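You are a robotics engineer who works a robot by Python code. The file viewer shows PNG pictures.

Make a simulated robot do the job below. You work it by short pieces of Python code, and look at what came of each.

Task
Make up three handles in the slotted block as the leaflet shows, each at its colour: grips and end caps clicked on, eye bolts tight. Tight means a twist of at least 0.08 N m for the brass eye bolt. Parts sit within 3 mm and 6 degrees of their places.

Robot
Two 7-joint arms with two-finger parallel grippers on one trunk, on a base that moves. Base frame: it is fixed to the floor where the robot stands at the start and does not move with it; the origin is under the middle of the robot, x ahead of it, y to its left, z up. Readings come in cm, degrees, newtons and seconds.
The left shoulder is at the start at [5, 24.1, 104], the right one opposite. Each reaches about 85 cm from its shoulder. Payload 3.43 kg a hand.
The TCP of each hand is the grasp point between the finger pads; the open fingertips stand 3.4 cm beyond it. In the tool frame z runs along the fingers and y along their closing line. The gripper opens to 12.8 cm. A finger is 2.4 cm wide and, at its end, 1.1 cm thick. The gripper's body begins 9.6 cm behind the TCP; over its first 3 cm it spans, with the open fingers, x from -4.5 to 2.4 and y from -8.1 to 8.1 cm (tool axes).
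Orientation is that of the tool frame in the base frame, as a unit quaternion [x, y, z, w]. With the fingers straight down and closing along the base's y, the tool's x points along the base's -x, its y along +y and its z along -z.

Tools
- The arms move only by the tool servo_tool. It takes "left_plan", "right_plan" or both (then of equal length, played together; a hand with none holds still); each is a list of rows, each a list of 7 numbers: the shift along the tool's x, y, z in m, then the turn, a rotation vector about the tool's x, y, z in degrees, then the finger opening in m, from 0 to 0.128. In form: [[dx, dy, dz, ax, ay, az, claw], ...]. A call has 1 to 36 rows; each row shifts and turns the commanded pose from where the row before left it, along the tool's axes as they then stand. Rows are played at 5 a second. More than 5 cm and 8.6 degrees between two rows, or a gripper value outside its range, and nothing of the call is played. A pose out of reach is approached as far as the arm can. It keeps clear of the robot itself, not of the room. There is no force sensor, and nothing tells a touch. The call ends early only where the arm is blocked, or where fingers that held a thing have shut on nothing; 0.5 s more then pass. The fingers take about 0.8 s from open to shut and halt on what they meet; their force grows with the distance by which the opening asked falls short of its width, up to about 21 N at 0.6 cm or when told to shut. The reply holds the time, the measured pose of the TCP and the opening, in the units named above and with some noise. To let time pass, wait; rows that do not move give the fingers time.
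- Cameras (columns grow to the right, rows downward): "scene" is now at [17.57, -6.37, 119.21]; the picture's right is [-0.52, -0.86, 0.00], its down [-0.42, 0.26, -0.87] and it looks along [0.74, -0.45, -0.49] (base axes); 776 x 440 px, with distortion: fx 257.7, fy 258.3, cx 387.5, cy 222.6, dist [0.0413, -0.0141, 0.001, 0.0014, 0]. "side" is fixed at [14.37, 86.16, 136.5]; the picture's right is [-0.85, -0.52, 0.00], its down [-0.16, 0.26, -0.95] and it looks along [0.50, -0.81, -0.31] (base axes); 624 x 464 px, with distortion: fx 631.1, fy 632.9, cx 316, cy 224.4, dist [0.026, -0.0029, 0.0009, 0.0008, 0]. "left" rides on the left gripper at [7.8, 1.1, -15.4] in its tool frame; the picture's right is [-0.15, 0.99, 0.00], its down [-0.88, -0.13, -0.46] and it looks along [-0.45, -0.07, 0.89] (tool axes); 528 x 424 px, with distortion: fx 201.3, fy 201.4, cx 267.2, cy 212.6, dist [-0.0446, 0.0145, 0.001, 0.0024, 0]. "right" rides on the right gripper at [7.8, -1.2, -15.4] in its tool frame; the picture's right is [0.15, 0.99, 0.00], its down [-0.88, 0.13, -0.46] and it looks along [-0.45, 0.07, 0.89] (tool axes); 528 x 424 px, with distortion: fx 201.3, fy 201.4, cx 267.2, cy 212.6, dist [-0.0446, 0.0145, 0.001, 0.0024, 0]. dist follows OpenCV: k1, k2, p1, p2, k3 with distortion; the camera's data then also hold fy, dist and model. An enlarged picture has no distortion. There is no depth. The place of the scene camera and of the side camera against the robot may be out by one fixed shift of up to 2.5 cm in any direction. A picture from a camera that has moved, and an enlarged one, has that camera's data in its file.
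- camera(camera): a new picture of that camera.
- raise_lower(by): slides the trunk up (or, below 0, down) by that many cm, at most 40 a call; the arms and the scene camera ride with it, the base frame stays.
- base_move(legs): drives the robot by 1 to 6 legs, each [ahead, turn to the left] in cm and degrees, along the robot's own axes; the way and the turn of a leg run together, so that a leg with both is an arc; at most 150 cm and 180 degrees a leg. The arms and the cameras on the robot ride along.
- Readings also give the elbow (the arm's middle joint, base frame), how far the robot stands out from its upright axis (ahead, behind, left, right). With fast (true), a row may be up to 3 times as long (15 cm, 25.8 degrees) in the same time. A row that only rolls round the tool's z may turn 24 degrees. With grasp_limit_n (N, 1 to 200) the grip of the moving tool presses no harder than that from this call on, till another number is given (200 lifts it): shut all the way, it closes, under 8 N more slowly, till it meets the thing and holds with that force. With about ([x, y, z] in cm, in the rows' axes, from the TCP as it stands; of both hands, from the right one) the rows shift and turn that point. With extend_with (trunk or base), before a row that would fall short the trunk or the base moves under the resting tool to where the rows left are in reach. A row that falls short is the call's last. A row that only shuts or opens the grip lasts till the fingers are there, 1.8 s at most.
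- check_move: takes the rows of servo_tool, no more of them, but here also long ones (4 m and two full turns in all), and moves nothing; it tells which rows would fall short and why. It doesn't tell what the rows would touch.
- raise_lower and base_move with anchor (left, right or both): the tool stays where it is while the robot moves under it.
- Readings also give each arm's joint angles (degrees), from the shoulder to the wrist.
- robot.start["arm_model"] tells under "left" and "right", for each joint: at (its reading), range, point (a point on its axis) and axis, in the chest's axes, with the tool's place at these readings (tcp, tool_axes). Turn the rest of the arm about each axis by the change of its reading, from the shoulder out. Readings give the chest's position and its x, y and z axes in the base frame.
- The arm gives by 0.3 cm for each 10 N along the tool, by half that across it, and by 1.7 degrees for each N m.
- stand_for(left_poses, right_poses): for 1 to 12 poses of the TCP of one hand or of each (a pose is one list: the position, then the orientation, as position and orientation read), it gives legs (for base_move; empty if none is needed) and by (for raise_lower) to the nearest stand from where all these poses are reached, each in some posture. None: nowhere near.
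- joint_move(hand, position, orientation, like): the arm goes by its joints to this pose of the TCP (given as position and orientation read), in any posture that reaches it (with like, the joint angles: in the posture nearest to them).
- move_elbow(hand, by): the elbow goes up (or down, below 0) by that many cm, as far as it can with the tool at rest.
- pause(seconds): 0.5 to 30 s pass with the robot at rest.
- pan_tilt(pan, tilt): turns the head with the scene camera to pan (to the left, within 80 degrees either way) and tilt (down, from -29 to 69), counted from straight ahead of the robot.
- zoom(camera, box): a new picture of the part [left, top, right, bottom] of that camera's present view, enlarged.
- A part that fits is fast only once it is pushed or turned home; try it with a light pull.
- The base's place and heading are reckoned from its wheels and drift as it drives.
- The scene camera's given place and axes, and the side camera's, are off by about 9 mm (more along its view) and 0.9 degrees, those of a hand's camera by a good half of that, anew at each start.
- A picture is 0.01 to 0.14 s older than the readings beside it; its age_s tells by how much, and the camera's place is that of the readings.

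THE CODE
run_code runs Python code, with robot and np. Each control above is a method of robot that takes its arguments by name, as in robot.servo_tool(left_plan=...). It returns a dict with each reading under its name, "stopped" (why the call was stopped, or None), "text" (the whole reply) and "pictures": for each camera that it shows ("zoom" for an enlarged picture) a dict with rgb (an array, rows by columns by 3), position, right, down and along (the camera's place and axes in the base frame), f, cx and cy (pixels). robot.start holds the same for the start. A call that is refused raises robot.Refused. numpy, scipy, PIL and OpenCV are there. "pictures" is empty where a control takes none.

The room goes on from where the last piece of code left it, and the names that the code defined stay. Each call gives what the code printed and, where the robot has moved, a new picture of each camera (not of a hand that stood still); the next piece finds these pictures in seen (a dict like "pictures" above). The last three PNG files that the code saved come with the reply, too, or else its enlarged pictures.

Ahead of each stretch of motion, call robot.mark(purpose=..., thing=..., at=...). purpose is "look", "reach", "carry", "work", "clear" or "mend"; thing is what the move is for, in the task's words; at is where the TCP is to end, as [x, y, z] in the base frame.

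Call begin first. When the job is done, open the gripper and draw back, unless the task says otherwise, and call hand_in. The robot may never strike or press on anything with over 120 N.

Request:
begin()

```text
The code runs in /workdir/runs/start0.
t: 0.0
left_position: [37.31, 1.54, 115.89]
left_orientation: [0.0, 1.0, -0.001, 0.0]
left_finger_gap: 12.83
left_joint angles: [133.6, 7.5, -83.2, 67.2, -51.5, 115.2, -108.6]
left_elbow: [27.59, 26.35, 125.58]
right_position: [35.13, -36.7, 111.37]
right_orientation: [0.001, 1.0, 0.001, 0.0]
right_finger_gap: 12.8
right_joint angles: [-7.4, 128.7, 36.3, 92.9, -47.6, 108.8, -154.3]
right_elbow: [9.3, -47.79, 123.87]
trunk travel left (down, up): [-21.1, 19.0]
robot x, y, heading: [0.04, -0.27, -0.1]
stands out: [41.8, 28.0, 32.7, 54.8]
chest position: [-0.04, 0.03, 103.94]
chest axes: [[1.0, 0.0, 0.0], [0.0, 1.0, 0.0], [0.0, 0.0, 1.0]]
head pan, tilt: [-31.1, 29.7]
at 0 s; pictures: scene, right, left, side
```

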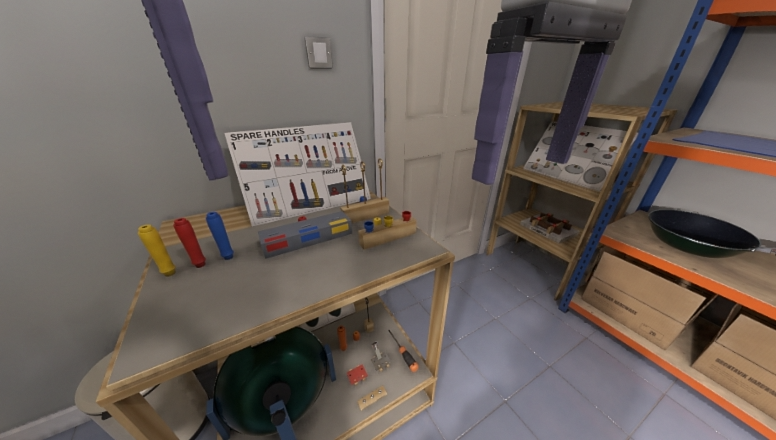

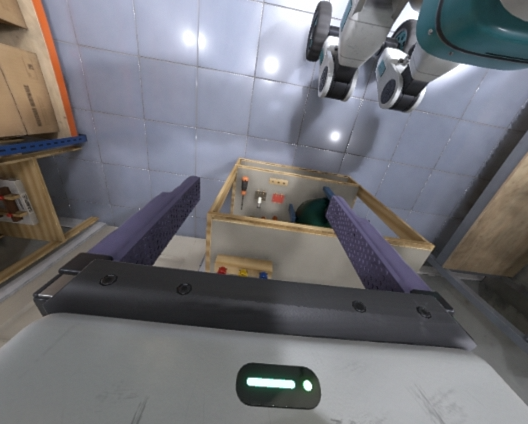

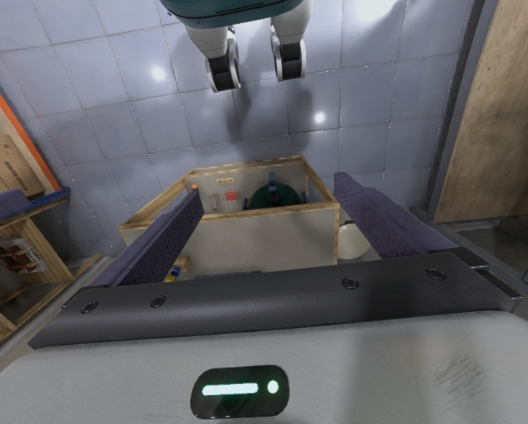

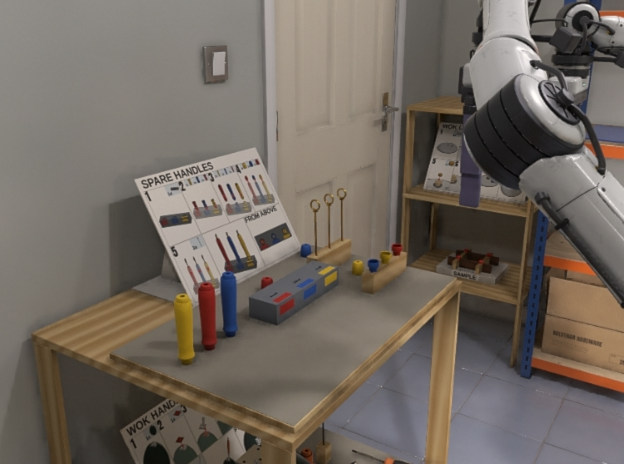

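```python
from PIL import Image
import cv2
def save(p,name):
    Image.fromarray(p['rgb']).save(name)
r=robot.zoom(camera='scene',box=[215,115,375,230]); save(r['pictures']['zoom'],'a.png'); print(r['text']); print(r['pictures']['zoom']['rgb'].shape)
r=robot.zoom(camera='side',box=[130,140,310,300]); save(r['pictures']['zoom'],'b.png')
r=robot.zoom(camera='side',box=[230,180,420,330]); save(r['pictures']['zoom'],'c.png')
print(robot.start.keys()); print(robot.start['arm_model'])
```

```text
3.88 times; it has an f, cx and cy of its own
(443, 776, 3)
dict_keys(['stopped', 'text', 't', 'left_position', 'left_orientation', 'left_finger_gap', 'left_joint angles', 'left_elbow', 'right_position', 'right_orientation', 'right_finger_gap', 'right_joint angles', 'right_elbow', 'trunk travel left (down, up)', 'robot x, y, heading', 'stands out', 'chest position', 'chest axes', 'head pan, tilt', 'pictures', 'arm_model'])
{'left': {'at': [133.65, 7.5, -83.22, 67.2, -51.52, 115.16, -108.57], 'range': [[-66.0, 170.0], [-23.0, 147.0], [-147.0, 147.0], [2.0, 144.0], [-164.0, 164.0], [-115.0, 115.0], [-172.0, 172.0]], 'point': [[5.0, 17.68, 0.0], [5.0, 24.12, 0.0], [11.67, 25.33, 6.36], [27.26, 26.19, 21.56], [31.36, 18.97, 26.78], [37.26, 1.49, 35.48], [37.26, 1.48, 29.98]], 'axis': [[0.0, -1.0, 0.0], [-0.6902, 0.0, 0.7236], [-0.7174, -0.1305, -0.6843], [0.6965, -0.117, -0.7079], [-0.2894, 0.857, -0.4264], [0.9474, 0.3201, 0.0002], [-0.0006, 0.0012, 1.0]], 'slides': [False, False, False, False, False, False, False], 'tcp': [37.28, 1.46, 11.88], 'tool_axes': [[-1.0, -0.0017, -0.0006], [-0.0017, 1.0, -0.0012], [0.0006, -0.0012, -1.0]]}, 'right': {'at': [-7.36, 128.75, 36.25, 92.89, -47.64, 108.78, -154.34], 'range': [[-66.0, 170.0], [-23.0, 147.0], [-147.0, 147.0], [2.0, 144.0], [-164.0,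 164.0], [-115.0, 115.0], [-172.0, 172.0]], 'point': [[5.0, -17.67, 0.0], [5.0, -24.11, 0.0], [5.75, -31.37, 5.77], [9.2, -47.55, 19.95], [17.65, -45.15, 24.32], [35.06, -36.81, 30.89], [35.07, -36.81, 25.39]], 'axis': [[0.0, -1.0, 0.0], [-0.9918, 0.0, 0.1282], [0.0802, -0.7799, 0.6207], [-0.5058, 0.5047, 0.6996], [0.8538, 0.4089, 0.3223], [-0.432, 0.9019, 0.0001], [0.0002, 0.0002, -1.0]], 'slides': [False, False, False, False, False, False, False], 'tcp': [35.07, -36.8, 7.29], 'tool_axes': [[-1.0, 0.0012, -0.0002], [0.0012, 1.0, 0.0002], [0.0002, 0.0002, -1.0]]}}
at 0 s; pictures: a.png, b.png, c.png
```

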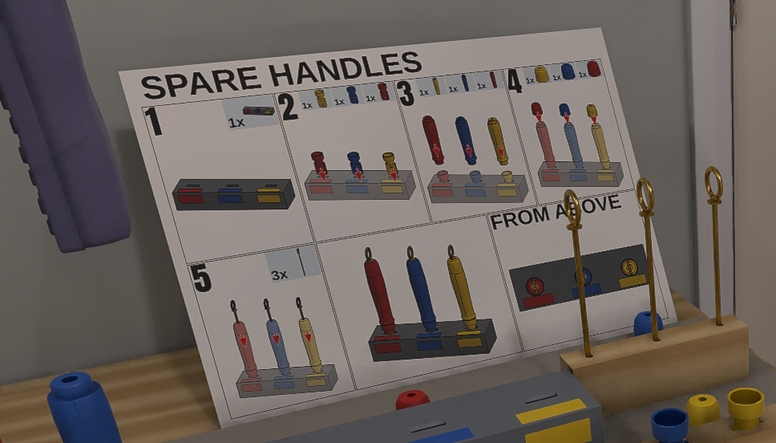

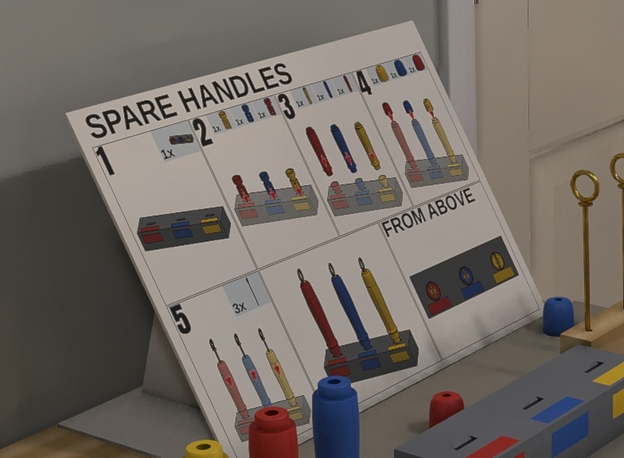

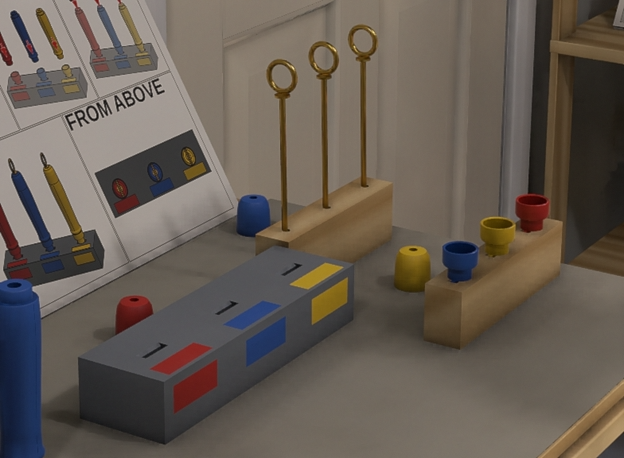

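```python
def zs(cam,box,name):
    r=robot.zoom(camera=cam,box=box); p=r['pictures']['zoom']; im=Image.fromarray(p['rgb']); im=im.resize((int(im.width*1.5),int(im.height*1.5)),Image.LANCZOS); im.save(name); return p
p=zs('scene',[235,125,325,180],'a.png'); print({k:v for k,v in p.items() if k!='rgb'})
zs('scene',[290,120,375,175],'b.png')
zs('scene',[240,165,330,225],'c.png')
```

```text
{'position': array([ 17.57,  -6.37, 119.21]), 'right': array([-0.5164, -0.8563,  0.    ]), 'down': array([-0.4239,  0.2556, -0.8689]), 'along': array([ 0.7441, -0.4487, -0.495 ]), 'f': 2083.9, 'cx': 1249.4, 'cy': 782.9, 'age_s': 0.022}
at 0 s; pictures: a.png, b.png, c.png
```

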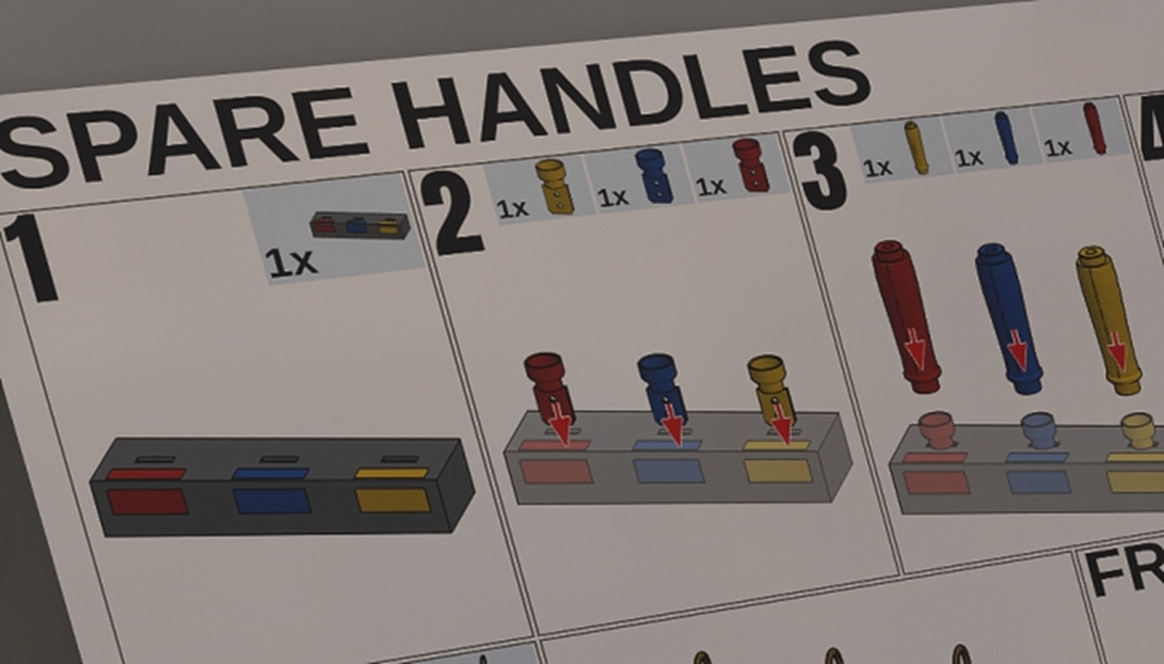

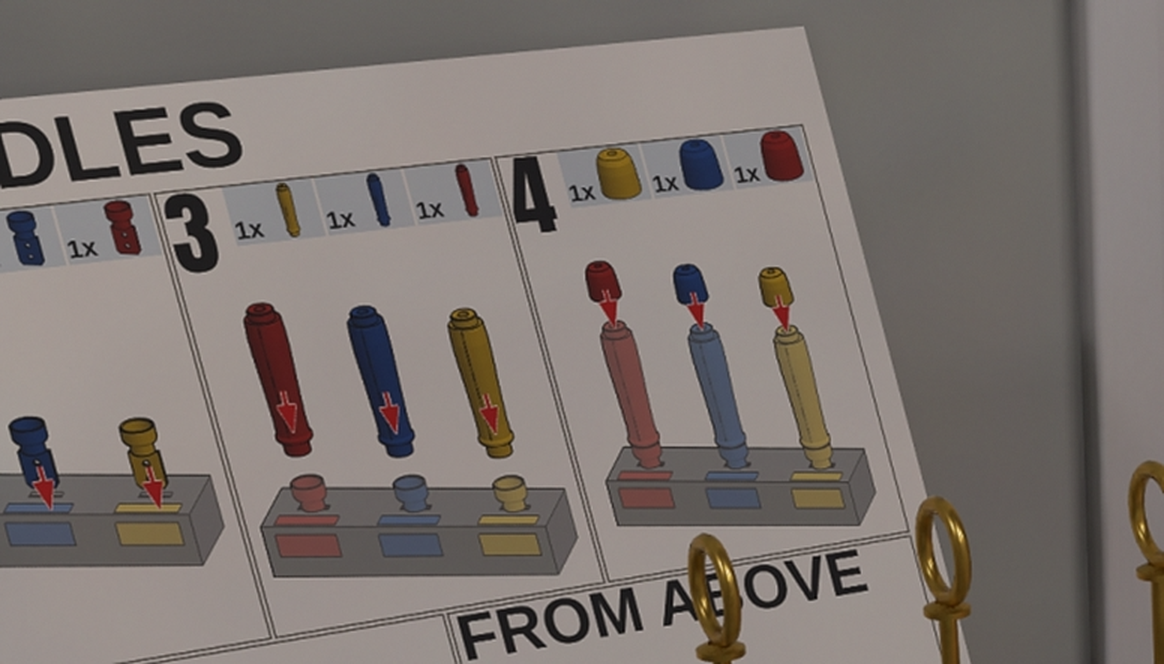

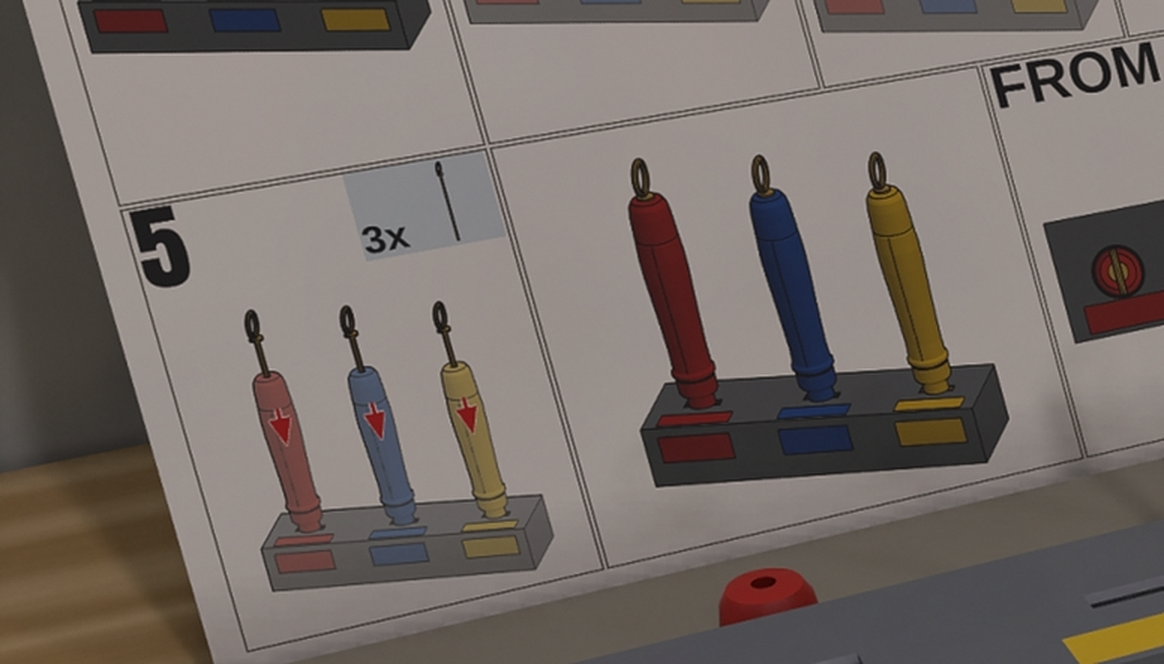

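```python
zs('side',[340,232,420,300],'a.png')
zs('side',[160,260,270,372],'b.png')
zs('side',[290,180,380,275],'c.png')
```

```text
at 0 s; pictures: a.png, b.png, c.png
```

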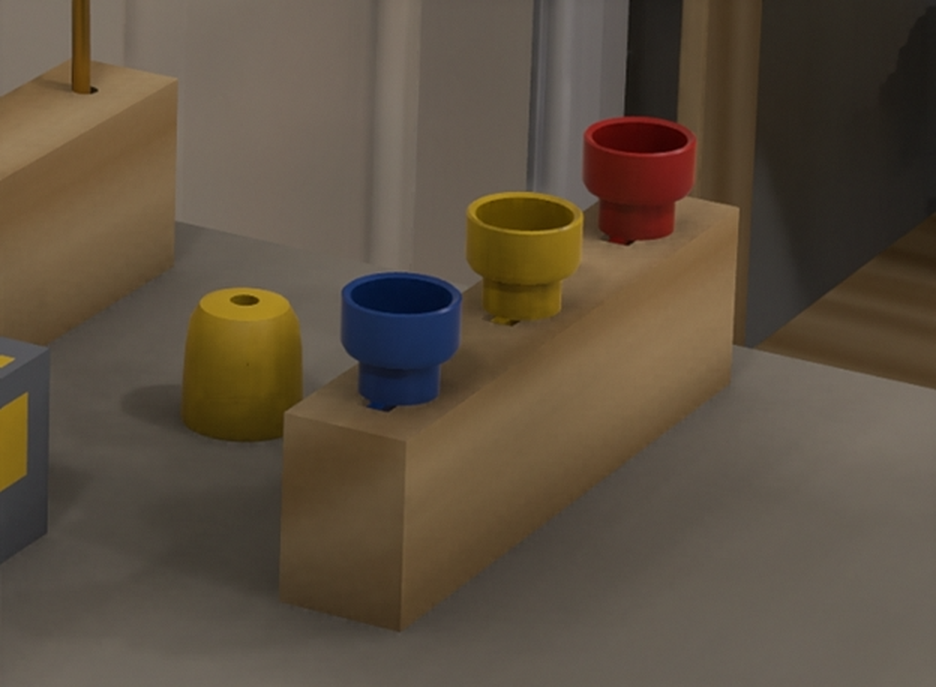

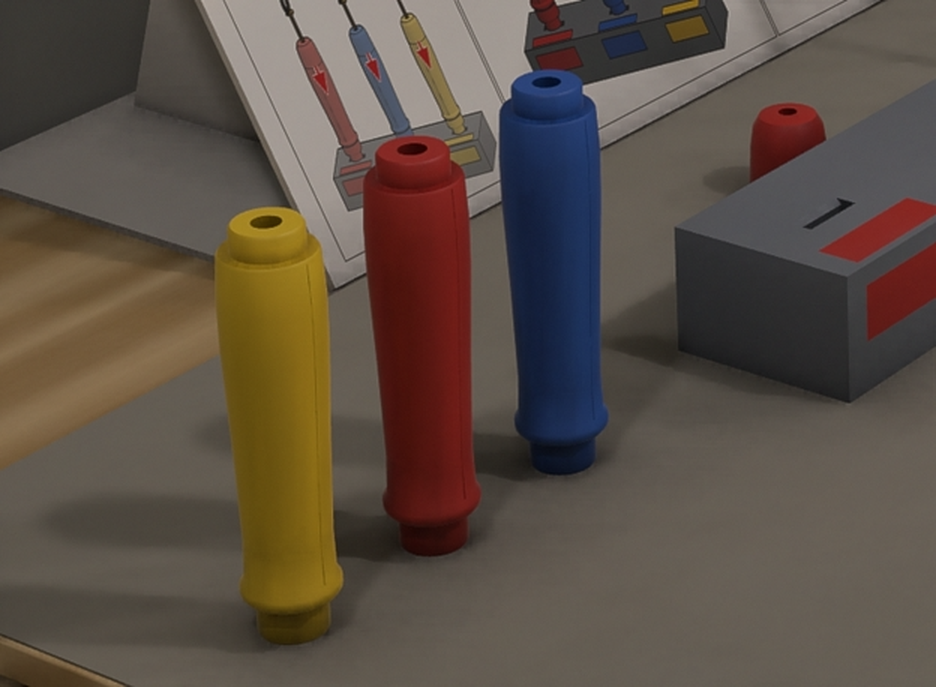

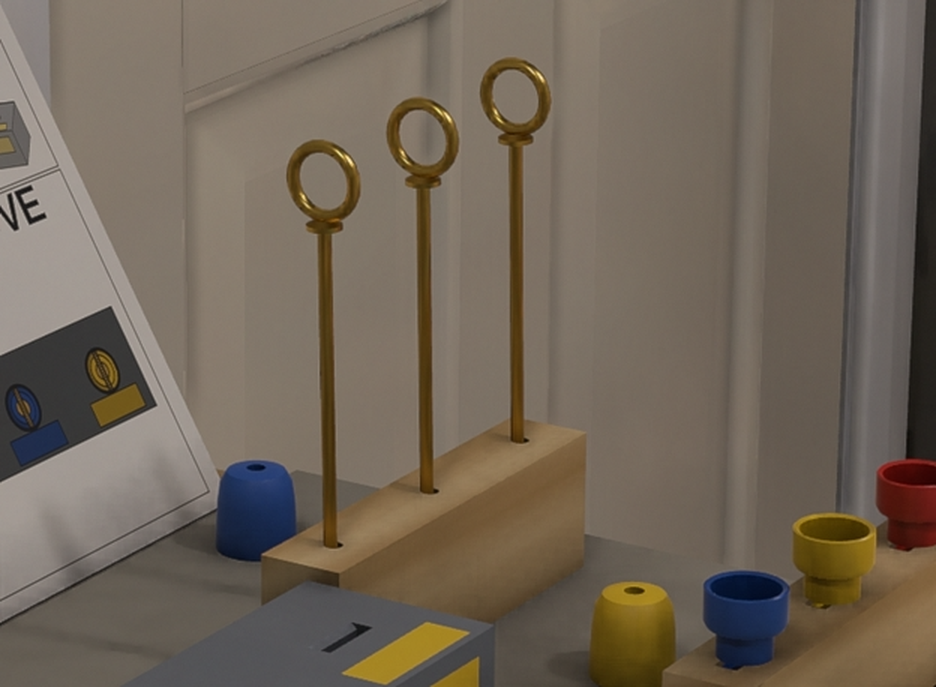

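```python
zs('scene',[335,190,425,255],'a.png')
zs('scene',[125,200,245,285],'b.png')
zs('scene',[250,200,360,265],'c.png')
```

```text
at 0 s; pictures: a.png, b.png, c.png
```

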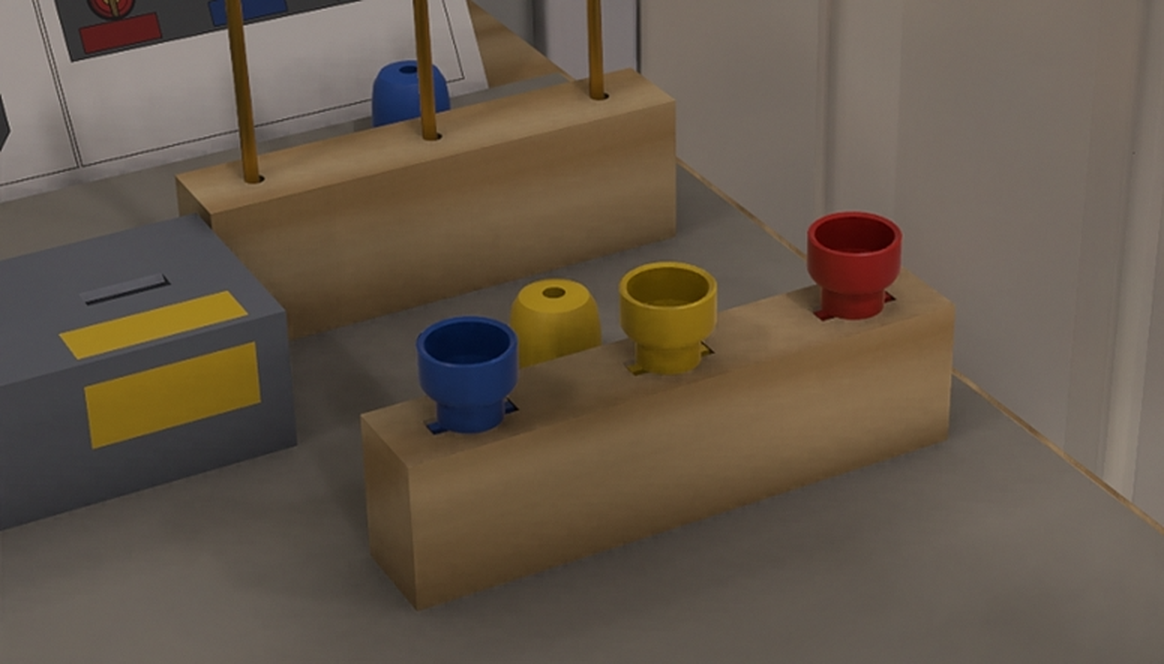

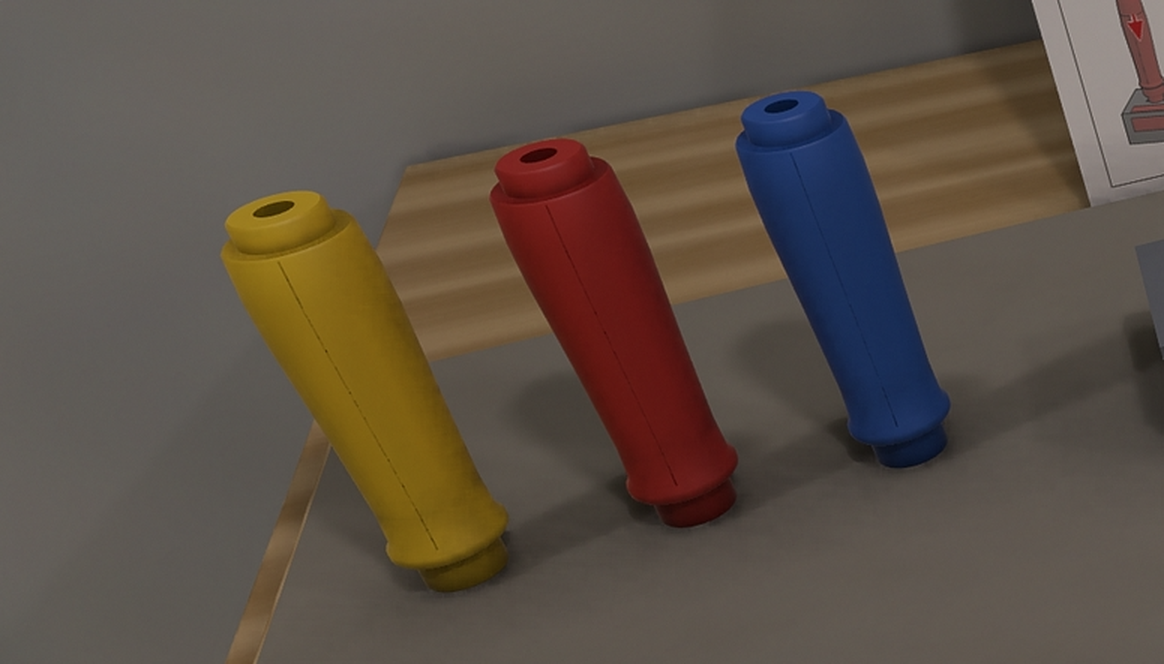

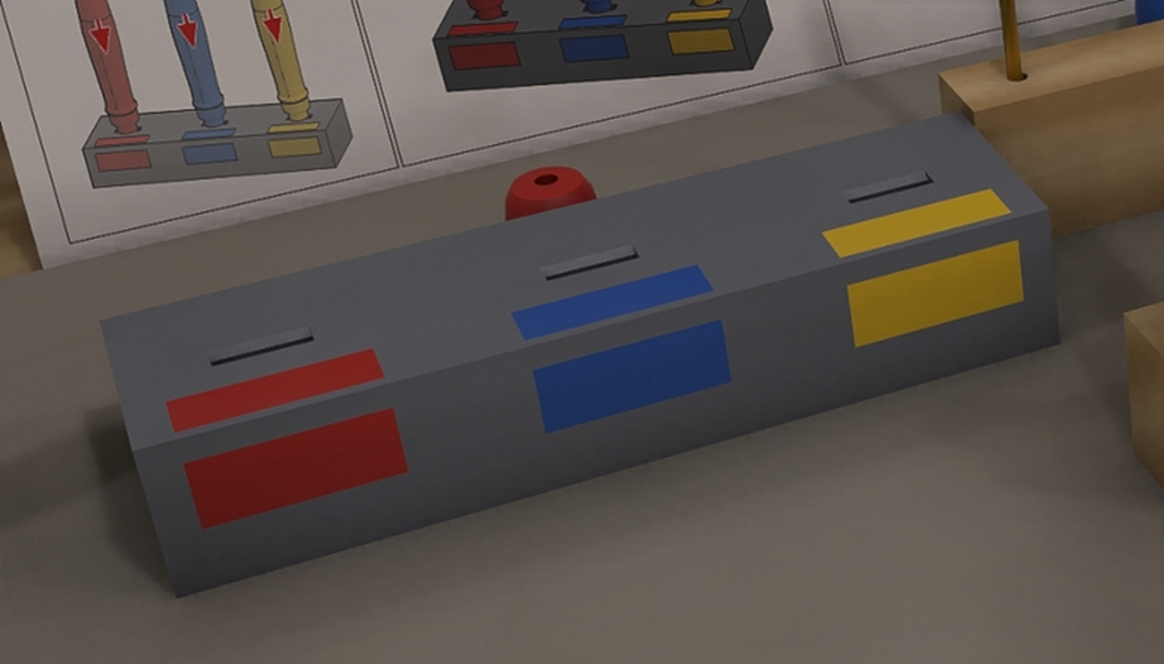

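```python
from scipy.spatial.transform import Rotation as Rot
from scipy.optimize import least_squares
np.set_printoptions(precision=2,suppress=True,linewidth=160)
def Z(cam,box):
    return robot.zoom(camera=cam,box=box)['pictures']['zoom']
def ray(p,u,v,s=1.5):
    u=(u+0.5)/s-0.5; v=(v+0.5)/s-0.5
    d=np.array(p['right'])*(u-p['cx'])/p['f']+np.array(p['down'])*(v-p['cy'])/p['f']+np.array(p['along'])
    return np.array(p['position'],float),d/np.linalg.norm(d)
def tri(*rays):
    A=np.zeros((3,3));b=np.zeros(3)
    for o,d in rays:
        M=np.eye(3)-np.outer(d,d);A+=M;b+=M@o
    X=np.linalg.solve(A,b)
    return X,[np.linalg.norm(np.cross(X-o,d)) for o,d in rays]
P={}
P['sA']=Z('scene',[335,190,425,255]);P['sB']=Z('scene',[125,200,245,285]);P['sC']=Z('scene',[250,200,360,265])
P['dA']=Z('side',[340,232,420,300]);P['dB']=Z('side',[160,260,270,372]);P['dC']=Z('side',[290,180,380,275])
obs={
'sockB':[('sA',467,340),('dA',401,294)],
'sockY':[('sA',668,284),('dA',524,212)],
'sockR':[('sA',854,233),('dA',639,135)],
'capY':[('sA',554,292),('dA',244,300)],
'capB':[('sA',408,70),('dC',256,467)],
'capR':[('sC',546,180),('dB',788,112)],
'gripY':[('sB',273,209),('dB',266,222)],
'gripR':[('sB',538,155),('dB',412,149)],
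'gripB':[('sB',781,106),('dB',546,82)],
'hole1':[('sA',254,179),('dC',333,545)],
'hole2':[('sA',432,136),('dC',430,491)],
'hole3':[('sA',599,96),('dC',519,440)],
'rackc':[('sA',409,469),('dA',406,443)],
'rackb':[('sA',417,609),('dA',400,631)],
'blk_tl':[('sC',134,450),('dB',848,277)],
'blk_bl':[('sC',176,597),('dB',849,402)],
'blk_tlb':[('sC',101,320),('dB',675,227)],
'blk_tr':[('sC',1046,211),('dC',494,623)],
'slotR':[('sC',262,346),('dB',828,213)],
'slotY':[('sC',888,187),('dC',346,637)],
}
X0={}
for k,o in obs.items():
    X,e=tri(*[ray(P[a],u,v) for a,u,v in o]);X0[k]=X;print(k,X,np.round(e,2))
print({k:v for k,v in robot.start['pictures']['right'].items() if k!='rgb'})
print({k:v for k,v in robot.start['pictures']['scene'].items() if k!='rgb'})
```

```text
sockB [ 72.75 -33.6   84.53] [0.4 0.4]
sockY [ 72.75 -39.88  84.47] [0.4 0.4]
sockR [ 72.73 -46.14  84.41] [0.42 0.42]
capY [ 80.15 -40.29  80.63] [0.42 0.42]
capB [ 97.39 -43.89  80.66] [0.42 0.42]
capR [ 92.66 -20.2   80.78] [0.4 0.4]
gripY [86.34 13.11 90.81] [0.36 0.36]
gripR [86.27  7.05 90.81] [0.36 0.36]
gripB [86.21  0.97 90.81] [0.36 0.36]
hole1 [ 88.06 -33.98  82.74] [0.41 0.41]
hole2 [ 88.03 -40.22  82.71] [0.4 0.4]
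hole3 [ 88.1  -46.52  82.62] [0.41 0.41]
rackc [ 71.2  -30.97  82.21] [0.43 0.43]
rackb [ 71.17 -30.95  77.74] [0.44 0.44]
blk_tl [80.75 -7.09 82.38] [0.39 0.39]
blk_bl [80.76 -7.07 77.88] [0.44 0.44]
blk_tlb [87.88 -7.28 82.35] [0.4 0.4]
blk_tr [ 80.54 -31.56  82.3 ] [0.48 0.48]
slotR [ 84.11 -10.72  82.43] [0.39 0.39]
slotY [ 83.94 -28.08  82.39] [0.4 0.4]
{'position': array([ 27.27, -37.88, 126.7 ]), 'right': array([-0.15,  0.99, -0.  ]), 'down': array([0.88, 0.13, 0.46]), 'along': array([ 0.45,  0.07, -0.89]), 'f': 201.3, 'cx': 267.2, 'cy': 212.6, 'fy': 201.4, 'dist': array([-0.04,  0.01,  0.  ,  0.  ,  0.  ]), 'model': 'radial', 'age_s': 0.026}
{'position': array([ 17.57,  -6.37, 119.21]), 'right': array([-0.52, -0.86,  0.  ]), 'down': array([-0.42,  0.26, -0.87]), 'along': array([ 0.74, -0.45, -0.49]), 'f': 257.7, 'cx': 387.5, 'cy': 222.6, 'fy': 258.3, 'dist': array([ 0.04, -0.01,  0.  ,  0.  ,  0.  ]), 'model': 'radial', 'age_s': 0.022}
at 0 s; pictures: 017_zoom.png, 018_zoom.png, 019_zoom.png
```

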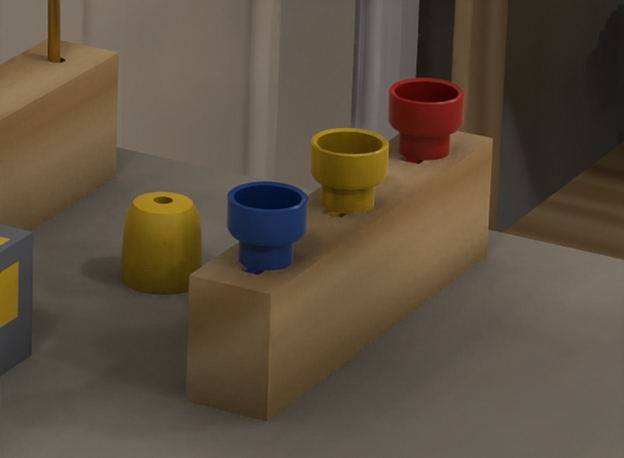

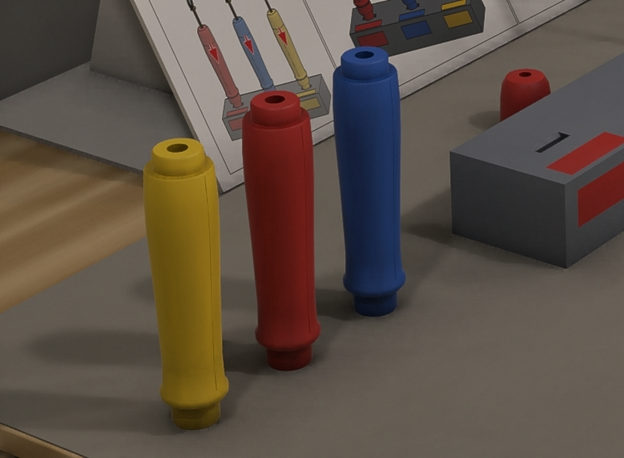

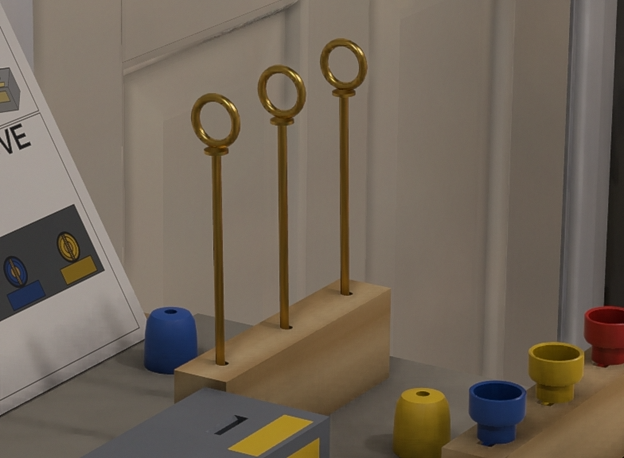

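```python
def ray0(p,u,v):
    if 'dist' in p:
        K=np.array([[p['f'],0,p['cx']],[0,p['fy'],p['cy']],[0,0,1]])
        x,y=cv2.undistortPoints(np.array([[[u,v]]],float),K,np.array(p['dist']))[0,0]
    else:
        x,y=(u-p['cx'])/p['f'],(v-p['cy'])/p['f']
    d=np.array(p['right'])*x+np.array(p['down'])*y+np.array(p['along'])
    return np.array(p['position'],float),d/np.linalg.norm(d)
def onz(r,z):
    o,d=r;return o+d*(z-o[2])/d[2]
S=robot.start['pictures']
print('front left',tri(ray0(S['scene'],98,397),ray0(S['side'],294,434)))
print('front right',tri(ray0(S['scene'],454,254),ray0(S['side'],462,282)))
print('back left',onz(ray0(S['side'],32,333),77.5))
print('leaflet TL',tri(ray0(S['scene'],224,132),ray0(S['side'],135,179)))
print('leaflet TR',tri(ray0(S['scene'],351,122),ray0(S['side'],256,148)))
print('leaflet BR',onz(ray0(S['side'],301,249),77.8))
print('leaflet BL',onz(ray(P['dB'],330,288),77.8))
for (u,v) in [(323,140),(324,181),(324,227)]:
    o,d=ray(P['dC'],u,v); t=np.dot(X0['hole1'][:2]-o[:2],d[:2])/np.dot(d[:2],d[:2]); print('eye',o+t*d)
q=[0,1,0,0]
R_=[[72.7,-33.6,87]+q,[72.7,-46,87]+q,[84,-10.7,87]+q,[84,-28,87]+q,[97.4,-43.9,82]+q,[92.7,-20.2,82]+q,[88,-46.5,100]+q,[84,-10.7,120]+q,[84,-28,120]+q]
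L_=[[86.3,13,90]+q,[86.3,1,90]+q,[84,-10.7,96]+q,[84,-28,96]+q]
for a in [dict(right_poses=R_),dict(left_poses=L_),dict(right_poses=R_,left_poses=L_),dict(right_poses=R_+L_[:1])]:
    try: print(robot.stand_for(**a)['text'])
    except Exception as e: print(e)
zs('right',[290,0,528,190],'a.png');zs('left',[140,0,400,220],'b.png')
```

```text
front left (array([58.83, 19.58, 77.41]), [np.float64(0.533370526509724), np.float64(0.5333705265097628)])
front right (array([ 58.09, -52.36,  76.13]), [np.float64(0.22678123322964308), np.float64(0.22678123322965027)])
back left [121.34  19.54  77.5 ]
leaflet TL (array([117.31,  -6.52, 103.5 ]), [np.float64(0.25740301244095454), np.float64(0.25740301244095026)])
leaflet TR (array([117.12, -49.7 , 103.26]), [np.float64(0.10845012046554196), np.float64(0.10845012046553874)])
leaflet BR [101.59 -47.86  77.8 ]
leaflet BL [101.91  -5.45  77.8 ]
eye [ 88.43 -33.75  96.97]
eye [ 88.4  -33.77  95.6 ]
eye [ 88.4  -33.77  94.07]
legs: [[0.0, -33.7], [27.04, 0.0], [0.0, 93.7]]
by: 10.0
legs: [[0.0, -33.7], [27.04, 0.0], [0.0, -26.3]]
by: 0.0
legs: None
by: None
legs: [[0.0, -33.7], [27.04, 0.0], [0.0, 93.7]]
by: 10.0
at 0 s; pictures: scene, side, a.png, b.png
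```

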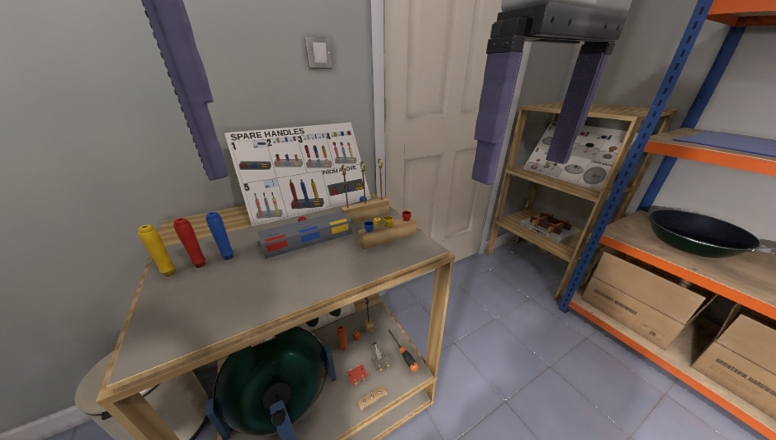

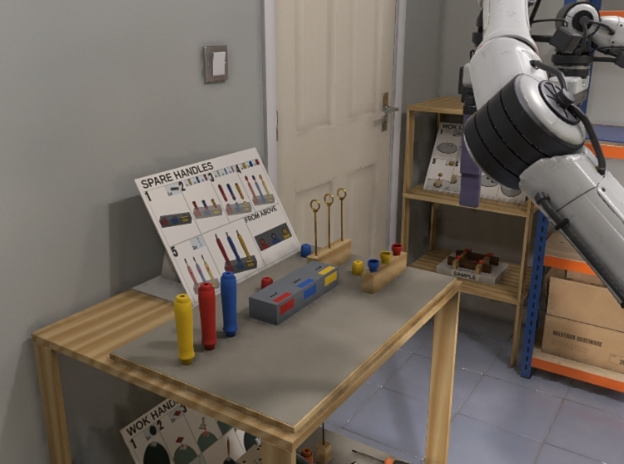

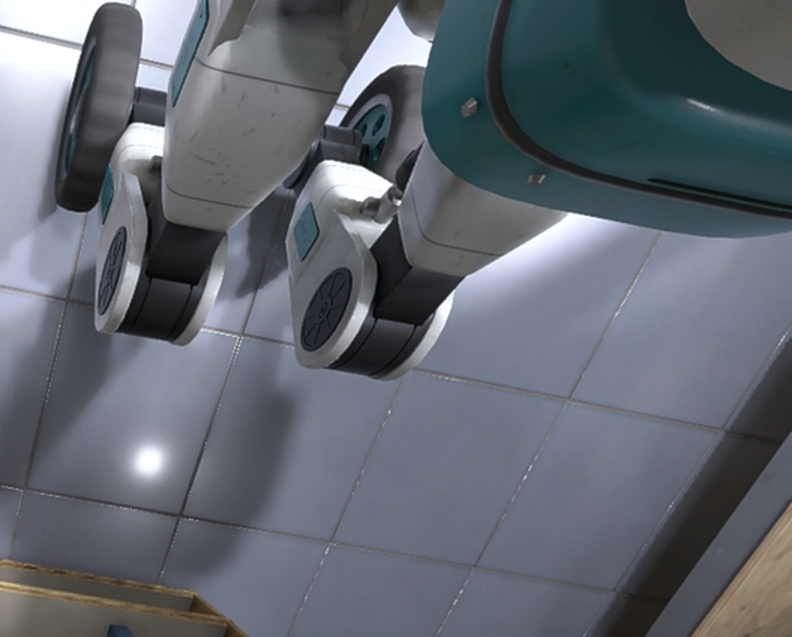

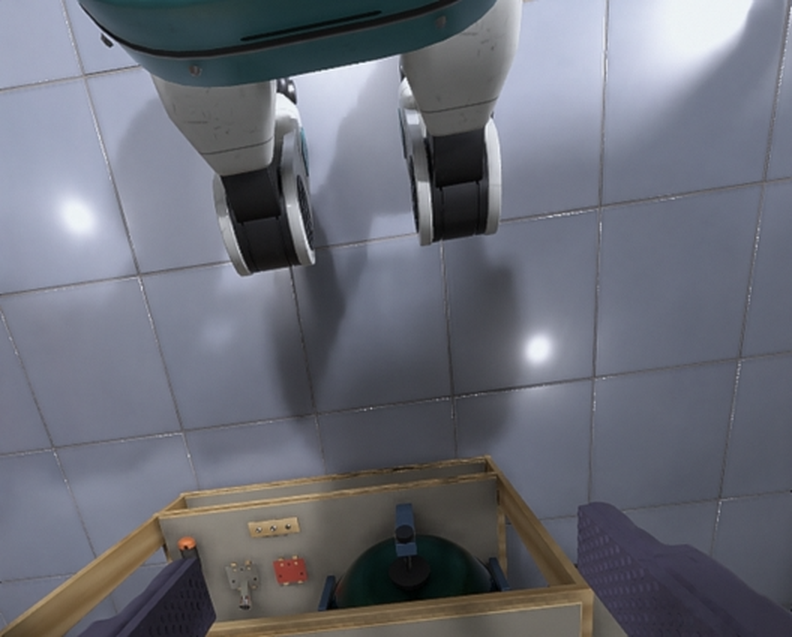

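```python
print('lknee',tri(ray0(S['left'],290,78),ray0(S['right'],402,112)))
print('rknee',tri(ray0(S['left'],224,90),ray0(S['right'],337,99)))
print('chest front', tri(ray0(S['left'],201,24),ray0(S['right'],451,52)))
print('shelf corner', tri(ray0(S['left'],302,158),ray0(S['right'],358,181)), tri(ray0(S['left'],189,171),ray0(S['right'],237,164)))
print('table corner', tri(ray0(S['left'],339,203),ray0(S['right'],434,244)), tri(ray0(S['left'],119,226),ray0(S['right'],208,212)))
AM=robot.start['arm_model']
def fk(h,q,full=False):
    m=AM[h];R=np.eye(3);t=np.zeros(3);pts=[]
    for i in range(7):
        p=np.array(m['point'][i]);a=np.array(m['axis'][i]);a=a/np.linalg.norm(a)
        pts.append(R@p+t)
        Ri=Rot.from_rotvec(a*np.radians(q[i]-m['at'][i])).as_matrix()
        t=R@(p-Ri@p)+t;R=R@Ri
    T=R@np.array(m['tcp'])+t;A=R@np.array(m['tool_axes']).T
    return (T,A,pts) if full else (T,A)
def ik(h,pos,Rm,q0,w=0.002):
    lo,hi=np.array(AM[h]['range']).T
    q0=np.clip(q0,lo+0.01,hi-0.01)
    def f(q):
        T,A=fk(h,q);return np.r_[T-pos,Rot.from_matrix(A@Rm.T).as_rotvec()*30,w*(q-q0)]
    s=least_squares(f,q0,bounds=(lo,hi));return s.x,np.linalg.norm(s.fun[:6])
for h in AM:
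    p=np.array(AM[h]['point']);print(np.linalg.norm(p[3]-p[1]),np.linalg.norm(p[5]-p[3]))
    print(fk(h,np.zeros(7),True))
def Rd(yaw=0,pitch=0):
    # fingers down, yaw about base z, pitch>0 = fingers tip forward
    return Rot.from_euler('z',yaw,degrees=True).as_matrix()@Rot.from_euler('y',-pitch,degrees=True).as_matrix()@np.diag([-1.,1,-1])
```

```text
lknee (array([19.88, 12.56, 42.86]), [np.float64(0.16855000989088653), np.float64(0.16855000989087957)])
rknee (array([ 19.71, -12.86,  41.78]), [np.float64(0.05968822229238648), np.float64(0.059688222292390396)])
chest front (array([13.19, -7.43, 83.26]), [np.float64(0.04026867178588137), np.float64(0.040268671785882275)])
shelf corner (array([55.76, 18.49, 17.11]), [np.float64(0.2892113497139435), np.float64(0.2892113497139386)]) (array([ 57.13, -51.33,   7.68]), [np.float64(1.2168651723192074), np.float64(1.216865172319204)])
table corner (array([57.55, 20.9 , 74.73]), [np.float64(0.37649255061213877), np.float64(0.3764925506121244)]) (array([ 55.75, -51.01,  75.18]), [np.float64(0.045290751511409696), np.float64(0.04529075151142788)])
31.0584304175211 30.064204629426005
(array([  4.99,  24.12, -84.59]), array([[-1.,  0., -0.],
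       [ 0.,  1., -0.],
       [ 0., -0., -1.]]), [array([ 5.  , 17.68,  0.  ]), array([ 5.  , 24.12,  0.  ]), array([ 5.  , 24.12, -9.3 ]), array([  7.  ,  24.12, -30.99]), array([  4.99,  24.11, -40.59]), array([  4.99,  24.11, -60.99]), array([  4.98,  24.12, -66.49])])
31.065673982709598 30.062780975817926
(array([  4.98, -24.09, -84.6 ]), array([[-1., -0., -0.],
       [-0.,  1.,  0.],
       [ 0.,  0., -1.]]), [array([  5.  , -17.67,   0.  ]), array([  5.  , -24.11,   0.  ]), array([  5. , -24.1,  -9.3]), array([  7.  , -24.11, -31.  ]), array([  4.99, -24.1 , -40.61]), array([  4.99, -24.1 , -61.  ]), array([  4.98, -24.1 , -66.5 ])])
at 0 s; pictures: none, as the robot has not moved
```

```python
np.set_printoptions(precision=4,suppress=True,linewidth=160)
for i in range(4):
    r=robot.camera(camera='right');p=r['pictures']['right'];print(p['position'],p['along'],p['right'],r.get('right_position'))
print(r['text'],r.keys())
for i in range(3):
    r=robot.camera(camera='scene');p=r['pictures']['scene'];print(p['position'],p['along'])
np.set_printoptions(precision=2,suppress=True,linewidth=160)
for base in [(35,-15,116),(35,-15,119)]:
    print(base)
    q=np.array(AM['right']['at'])
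    for n,pos in [('sockR',[72.7,-46,87]),('sockB',[72.7,-33.6,87]),('slotR',[84,-10.7,87]),('slotY',[84,-28,87]),('capB',[97.4,-43.9,82]),('capR',[92.7,-20.2,82]),('bolt3',[88,-46.5,98]),('topR',[84,-10.7,120]),('topY',[84,-28,120]),('scrY',[84,-28,103])]:
        q,e=ik('right',np.array(pos)-base,Rd(0),q);print(n,q.round(0),round(e,2),fk('right',q,True)[2][3]+base)
    q=np.array(AM['left']['at'])
    for n,pos in [('gY',[86.3,13,91]),('gB',[86.3,1,91]),('slotR',[84,-10.7,97]),('slotY',[84,-28,97])]:
        q,e=ik('left',np.array(pos)-base,Rd(-30),q);print(n,q.round(0),round(e,2),fk('left',q,True)[2][3]+base)
zs('scene',[440,0,660,200],'a.png');zs('scene',[100,0,300,200],'b.png');zs('side',[420,0,624,220],'c.png')
```

```text
[ 27.27 -37.88 126.7 ] [ 0.4528  0.066  -0.8892] [-0.1454  0.9894 -0.0006] None
[ 27.27 -37.88 126.7 ] [ 0.4528  0.066  -0.8892] [-0.1454  0.9894 -0.0006] None
[ 27.27 -37.88 126.7 ] [ 0.4528  0.066  -0.8892] [-0.1454  0.9894 -0.0006] None
[ 27.27 -37.88 126.7 ] [ 0.4528  0.066  -0.8892] [-0.1454  0.9894 -0.0006] None
taken dict_keys(['stopped', 'text', 'taken', 'pictures'])
[ 17.57  -6.37 119.21] [ 0.7441 -0.4487 -0.495 ]
[ 17.57  -6.37 119.21] [ 0.7441 -0.4487 -0.495 ]
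[ 17.57  -6.37 119.21] [ 0.7441 -0.4487 -0.495 ]
(35, -15, 116)
sockR [ -49.  125.   28.  120.  -82.   57. -130.] 0.0 [ 54.96 -64.12 126.76]
sockB [ -57.  146.   40.  121.  -79.   52. -109.] 0.0 [ 63.07 -55.39 128.95]
slotR [ -66.  147.   59.  112.  -78.   51. -109.] 16.59 [ 65.02 -54.56 126.02]
slotY [ -66.  147.   51.  103.  -74.   57. -121.] 4.95 [ 65.03 -54.69 125.78]
capB [ -66.  147.   32.   78.  -56.   47. -157.] 7.98 [ 64.97 -55.11 125.26]
capR [ -66.  147.   48.  100.  -74.   45. -124.] 15.56 [ 65.03 -54.75 125.69]
bolt3 [ -58.  138.   49.   81.  -63.   77. -152.] 0.0 [ 61.16 -58.64 127.65]
topR [ -57.  147.   90.   97.  -61.   85. -113.] 15.89 [ 62.73 -54.33 130.73]
topY [ -57.  147.   90.   83.  -64.  105. -125.] 4.92 [ 62.74 -54.33 130.71]
scrY [ -66.  147.   76.   93.  -70.   86. -122.] 1.95 [ 64.91 -54.37 126.57]
gY [ 100.   47. -107.   89.  -83.   81. -170.] 0.0 [ 62.29  30.5  119.24]
gB [  99.   32. -105.   87.  -82.   80. -156.] 0.0 [ 67.2   23.68 119.6 ]
slotR [ 103.   16. -101.   83.  -76.   85. -145.] 0.0 [ 69.62  15.62 122.72]
slotY [ 100.  -18.  -99.   46.  -74.   88. -147.] 0.0 [ 68.49  -2.24 120.92]
(35, -15, 119)
sockR [ -55.  125.   28.  119.  -86.   53. -128.] 0.0 [ 56.3  -63.82 128.43]
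sockB [ -63.  146.   40.  119.  -84.   50. -106.] 0.0 [ 64.3  -55.17 129.8 ]
slotR [ -66.  147.   56.  113.  -80.   47. -108.] 17.62 [ 65.03 -54.62 128.91]
slotY [ -66.  147.   47.  104.  -76.   52. -121.] 6.16 [ 65.03 -54.77 128.65]
capB [ -66.  147.   29.   80.  -55.   42. -156.] 9.46 [ 64.94 -55.19 128.19]
capR [ -66.  147.   45.  102.  -75.   42. -123.] 16.88 [ 65.03 -54.81 128.6 ]
bolt3 [ -60.  139.   46.   82.  -63.   72. -152.] 0.0 [ 61.7  -58.42 130.  ]
topR [ -60.  147.   90.   98.  -64.   84. -112.] 15.29 [ 63.49 -54.33 132.47]
topY [ -60.  147.   90.   85.  -66.  103. -124.] 4.08 [ 63.5  -54.33 132.47]
scrY [ -66.  147.   71.   95.  -71.   81. -122.] 2.06 [ 64.95 -54.41 129.41]
gY [  97.   47. -109.   88.  -84.   77. -170.] 0.0 [ 62.61  30.3  121.2 ]
gB [  96.   31. -107.   86.  -84.   77. -156.] 0.0 [ 67.46  23.45 121.32]
slotR [ 101.   16. -102.   83.  -78.   82. -144.] 0.0 [ 69.9   15.6  124.32]
slotY [  97.  -18. -100.   47.  -76.   86. -147.] 0.0 [ 68.75  -2.13 122.34]
at 0 s; pictures: a.png, b.png, c.png
```

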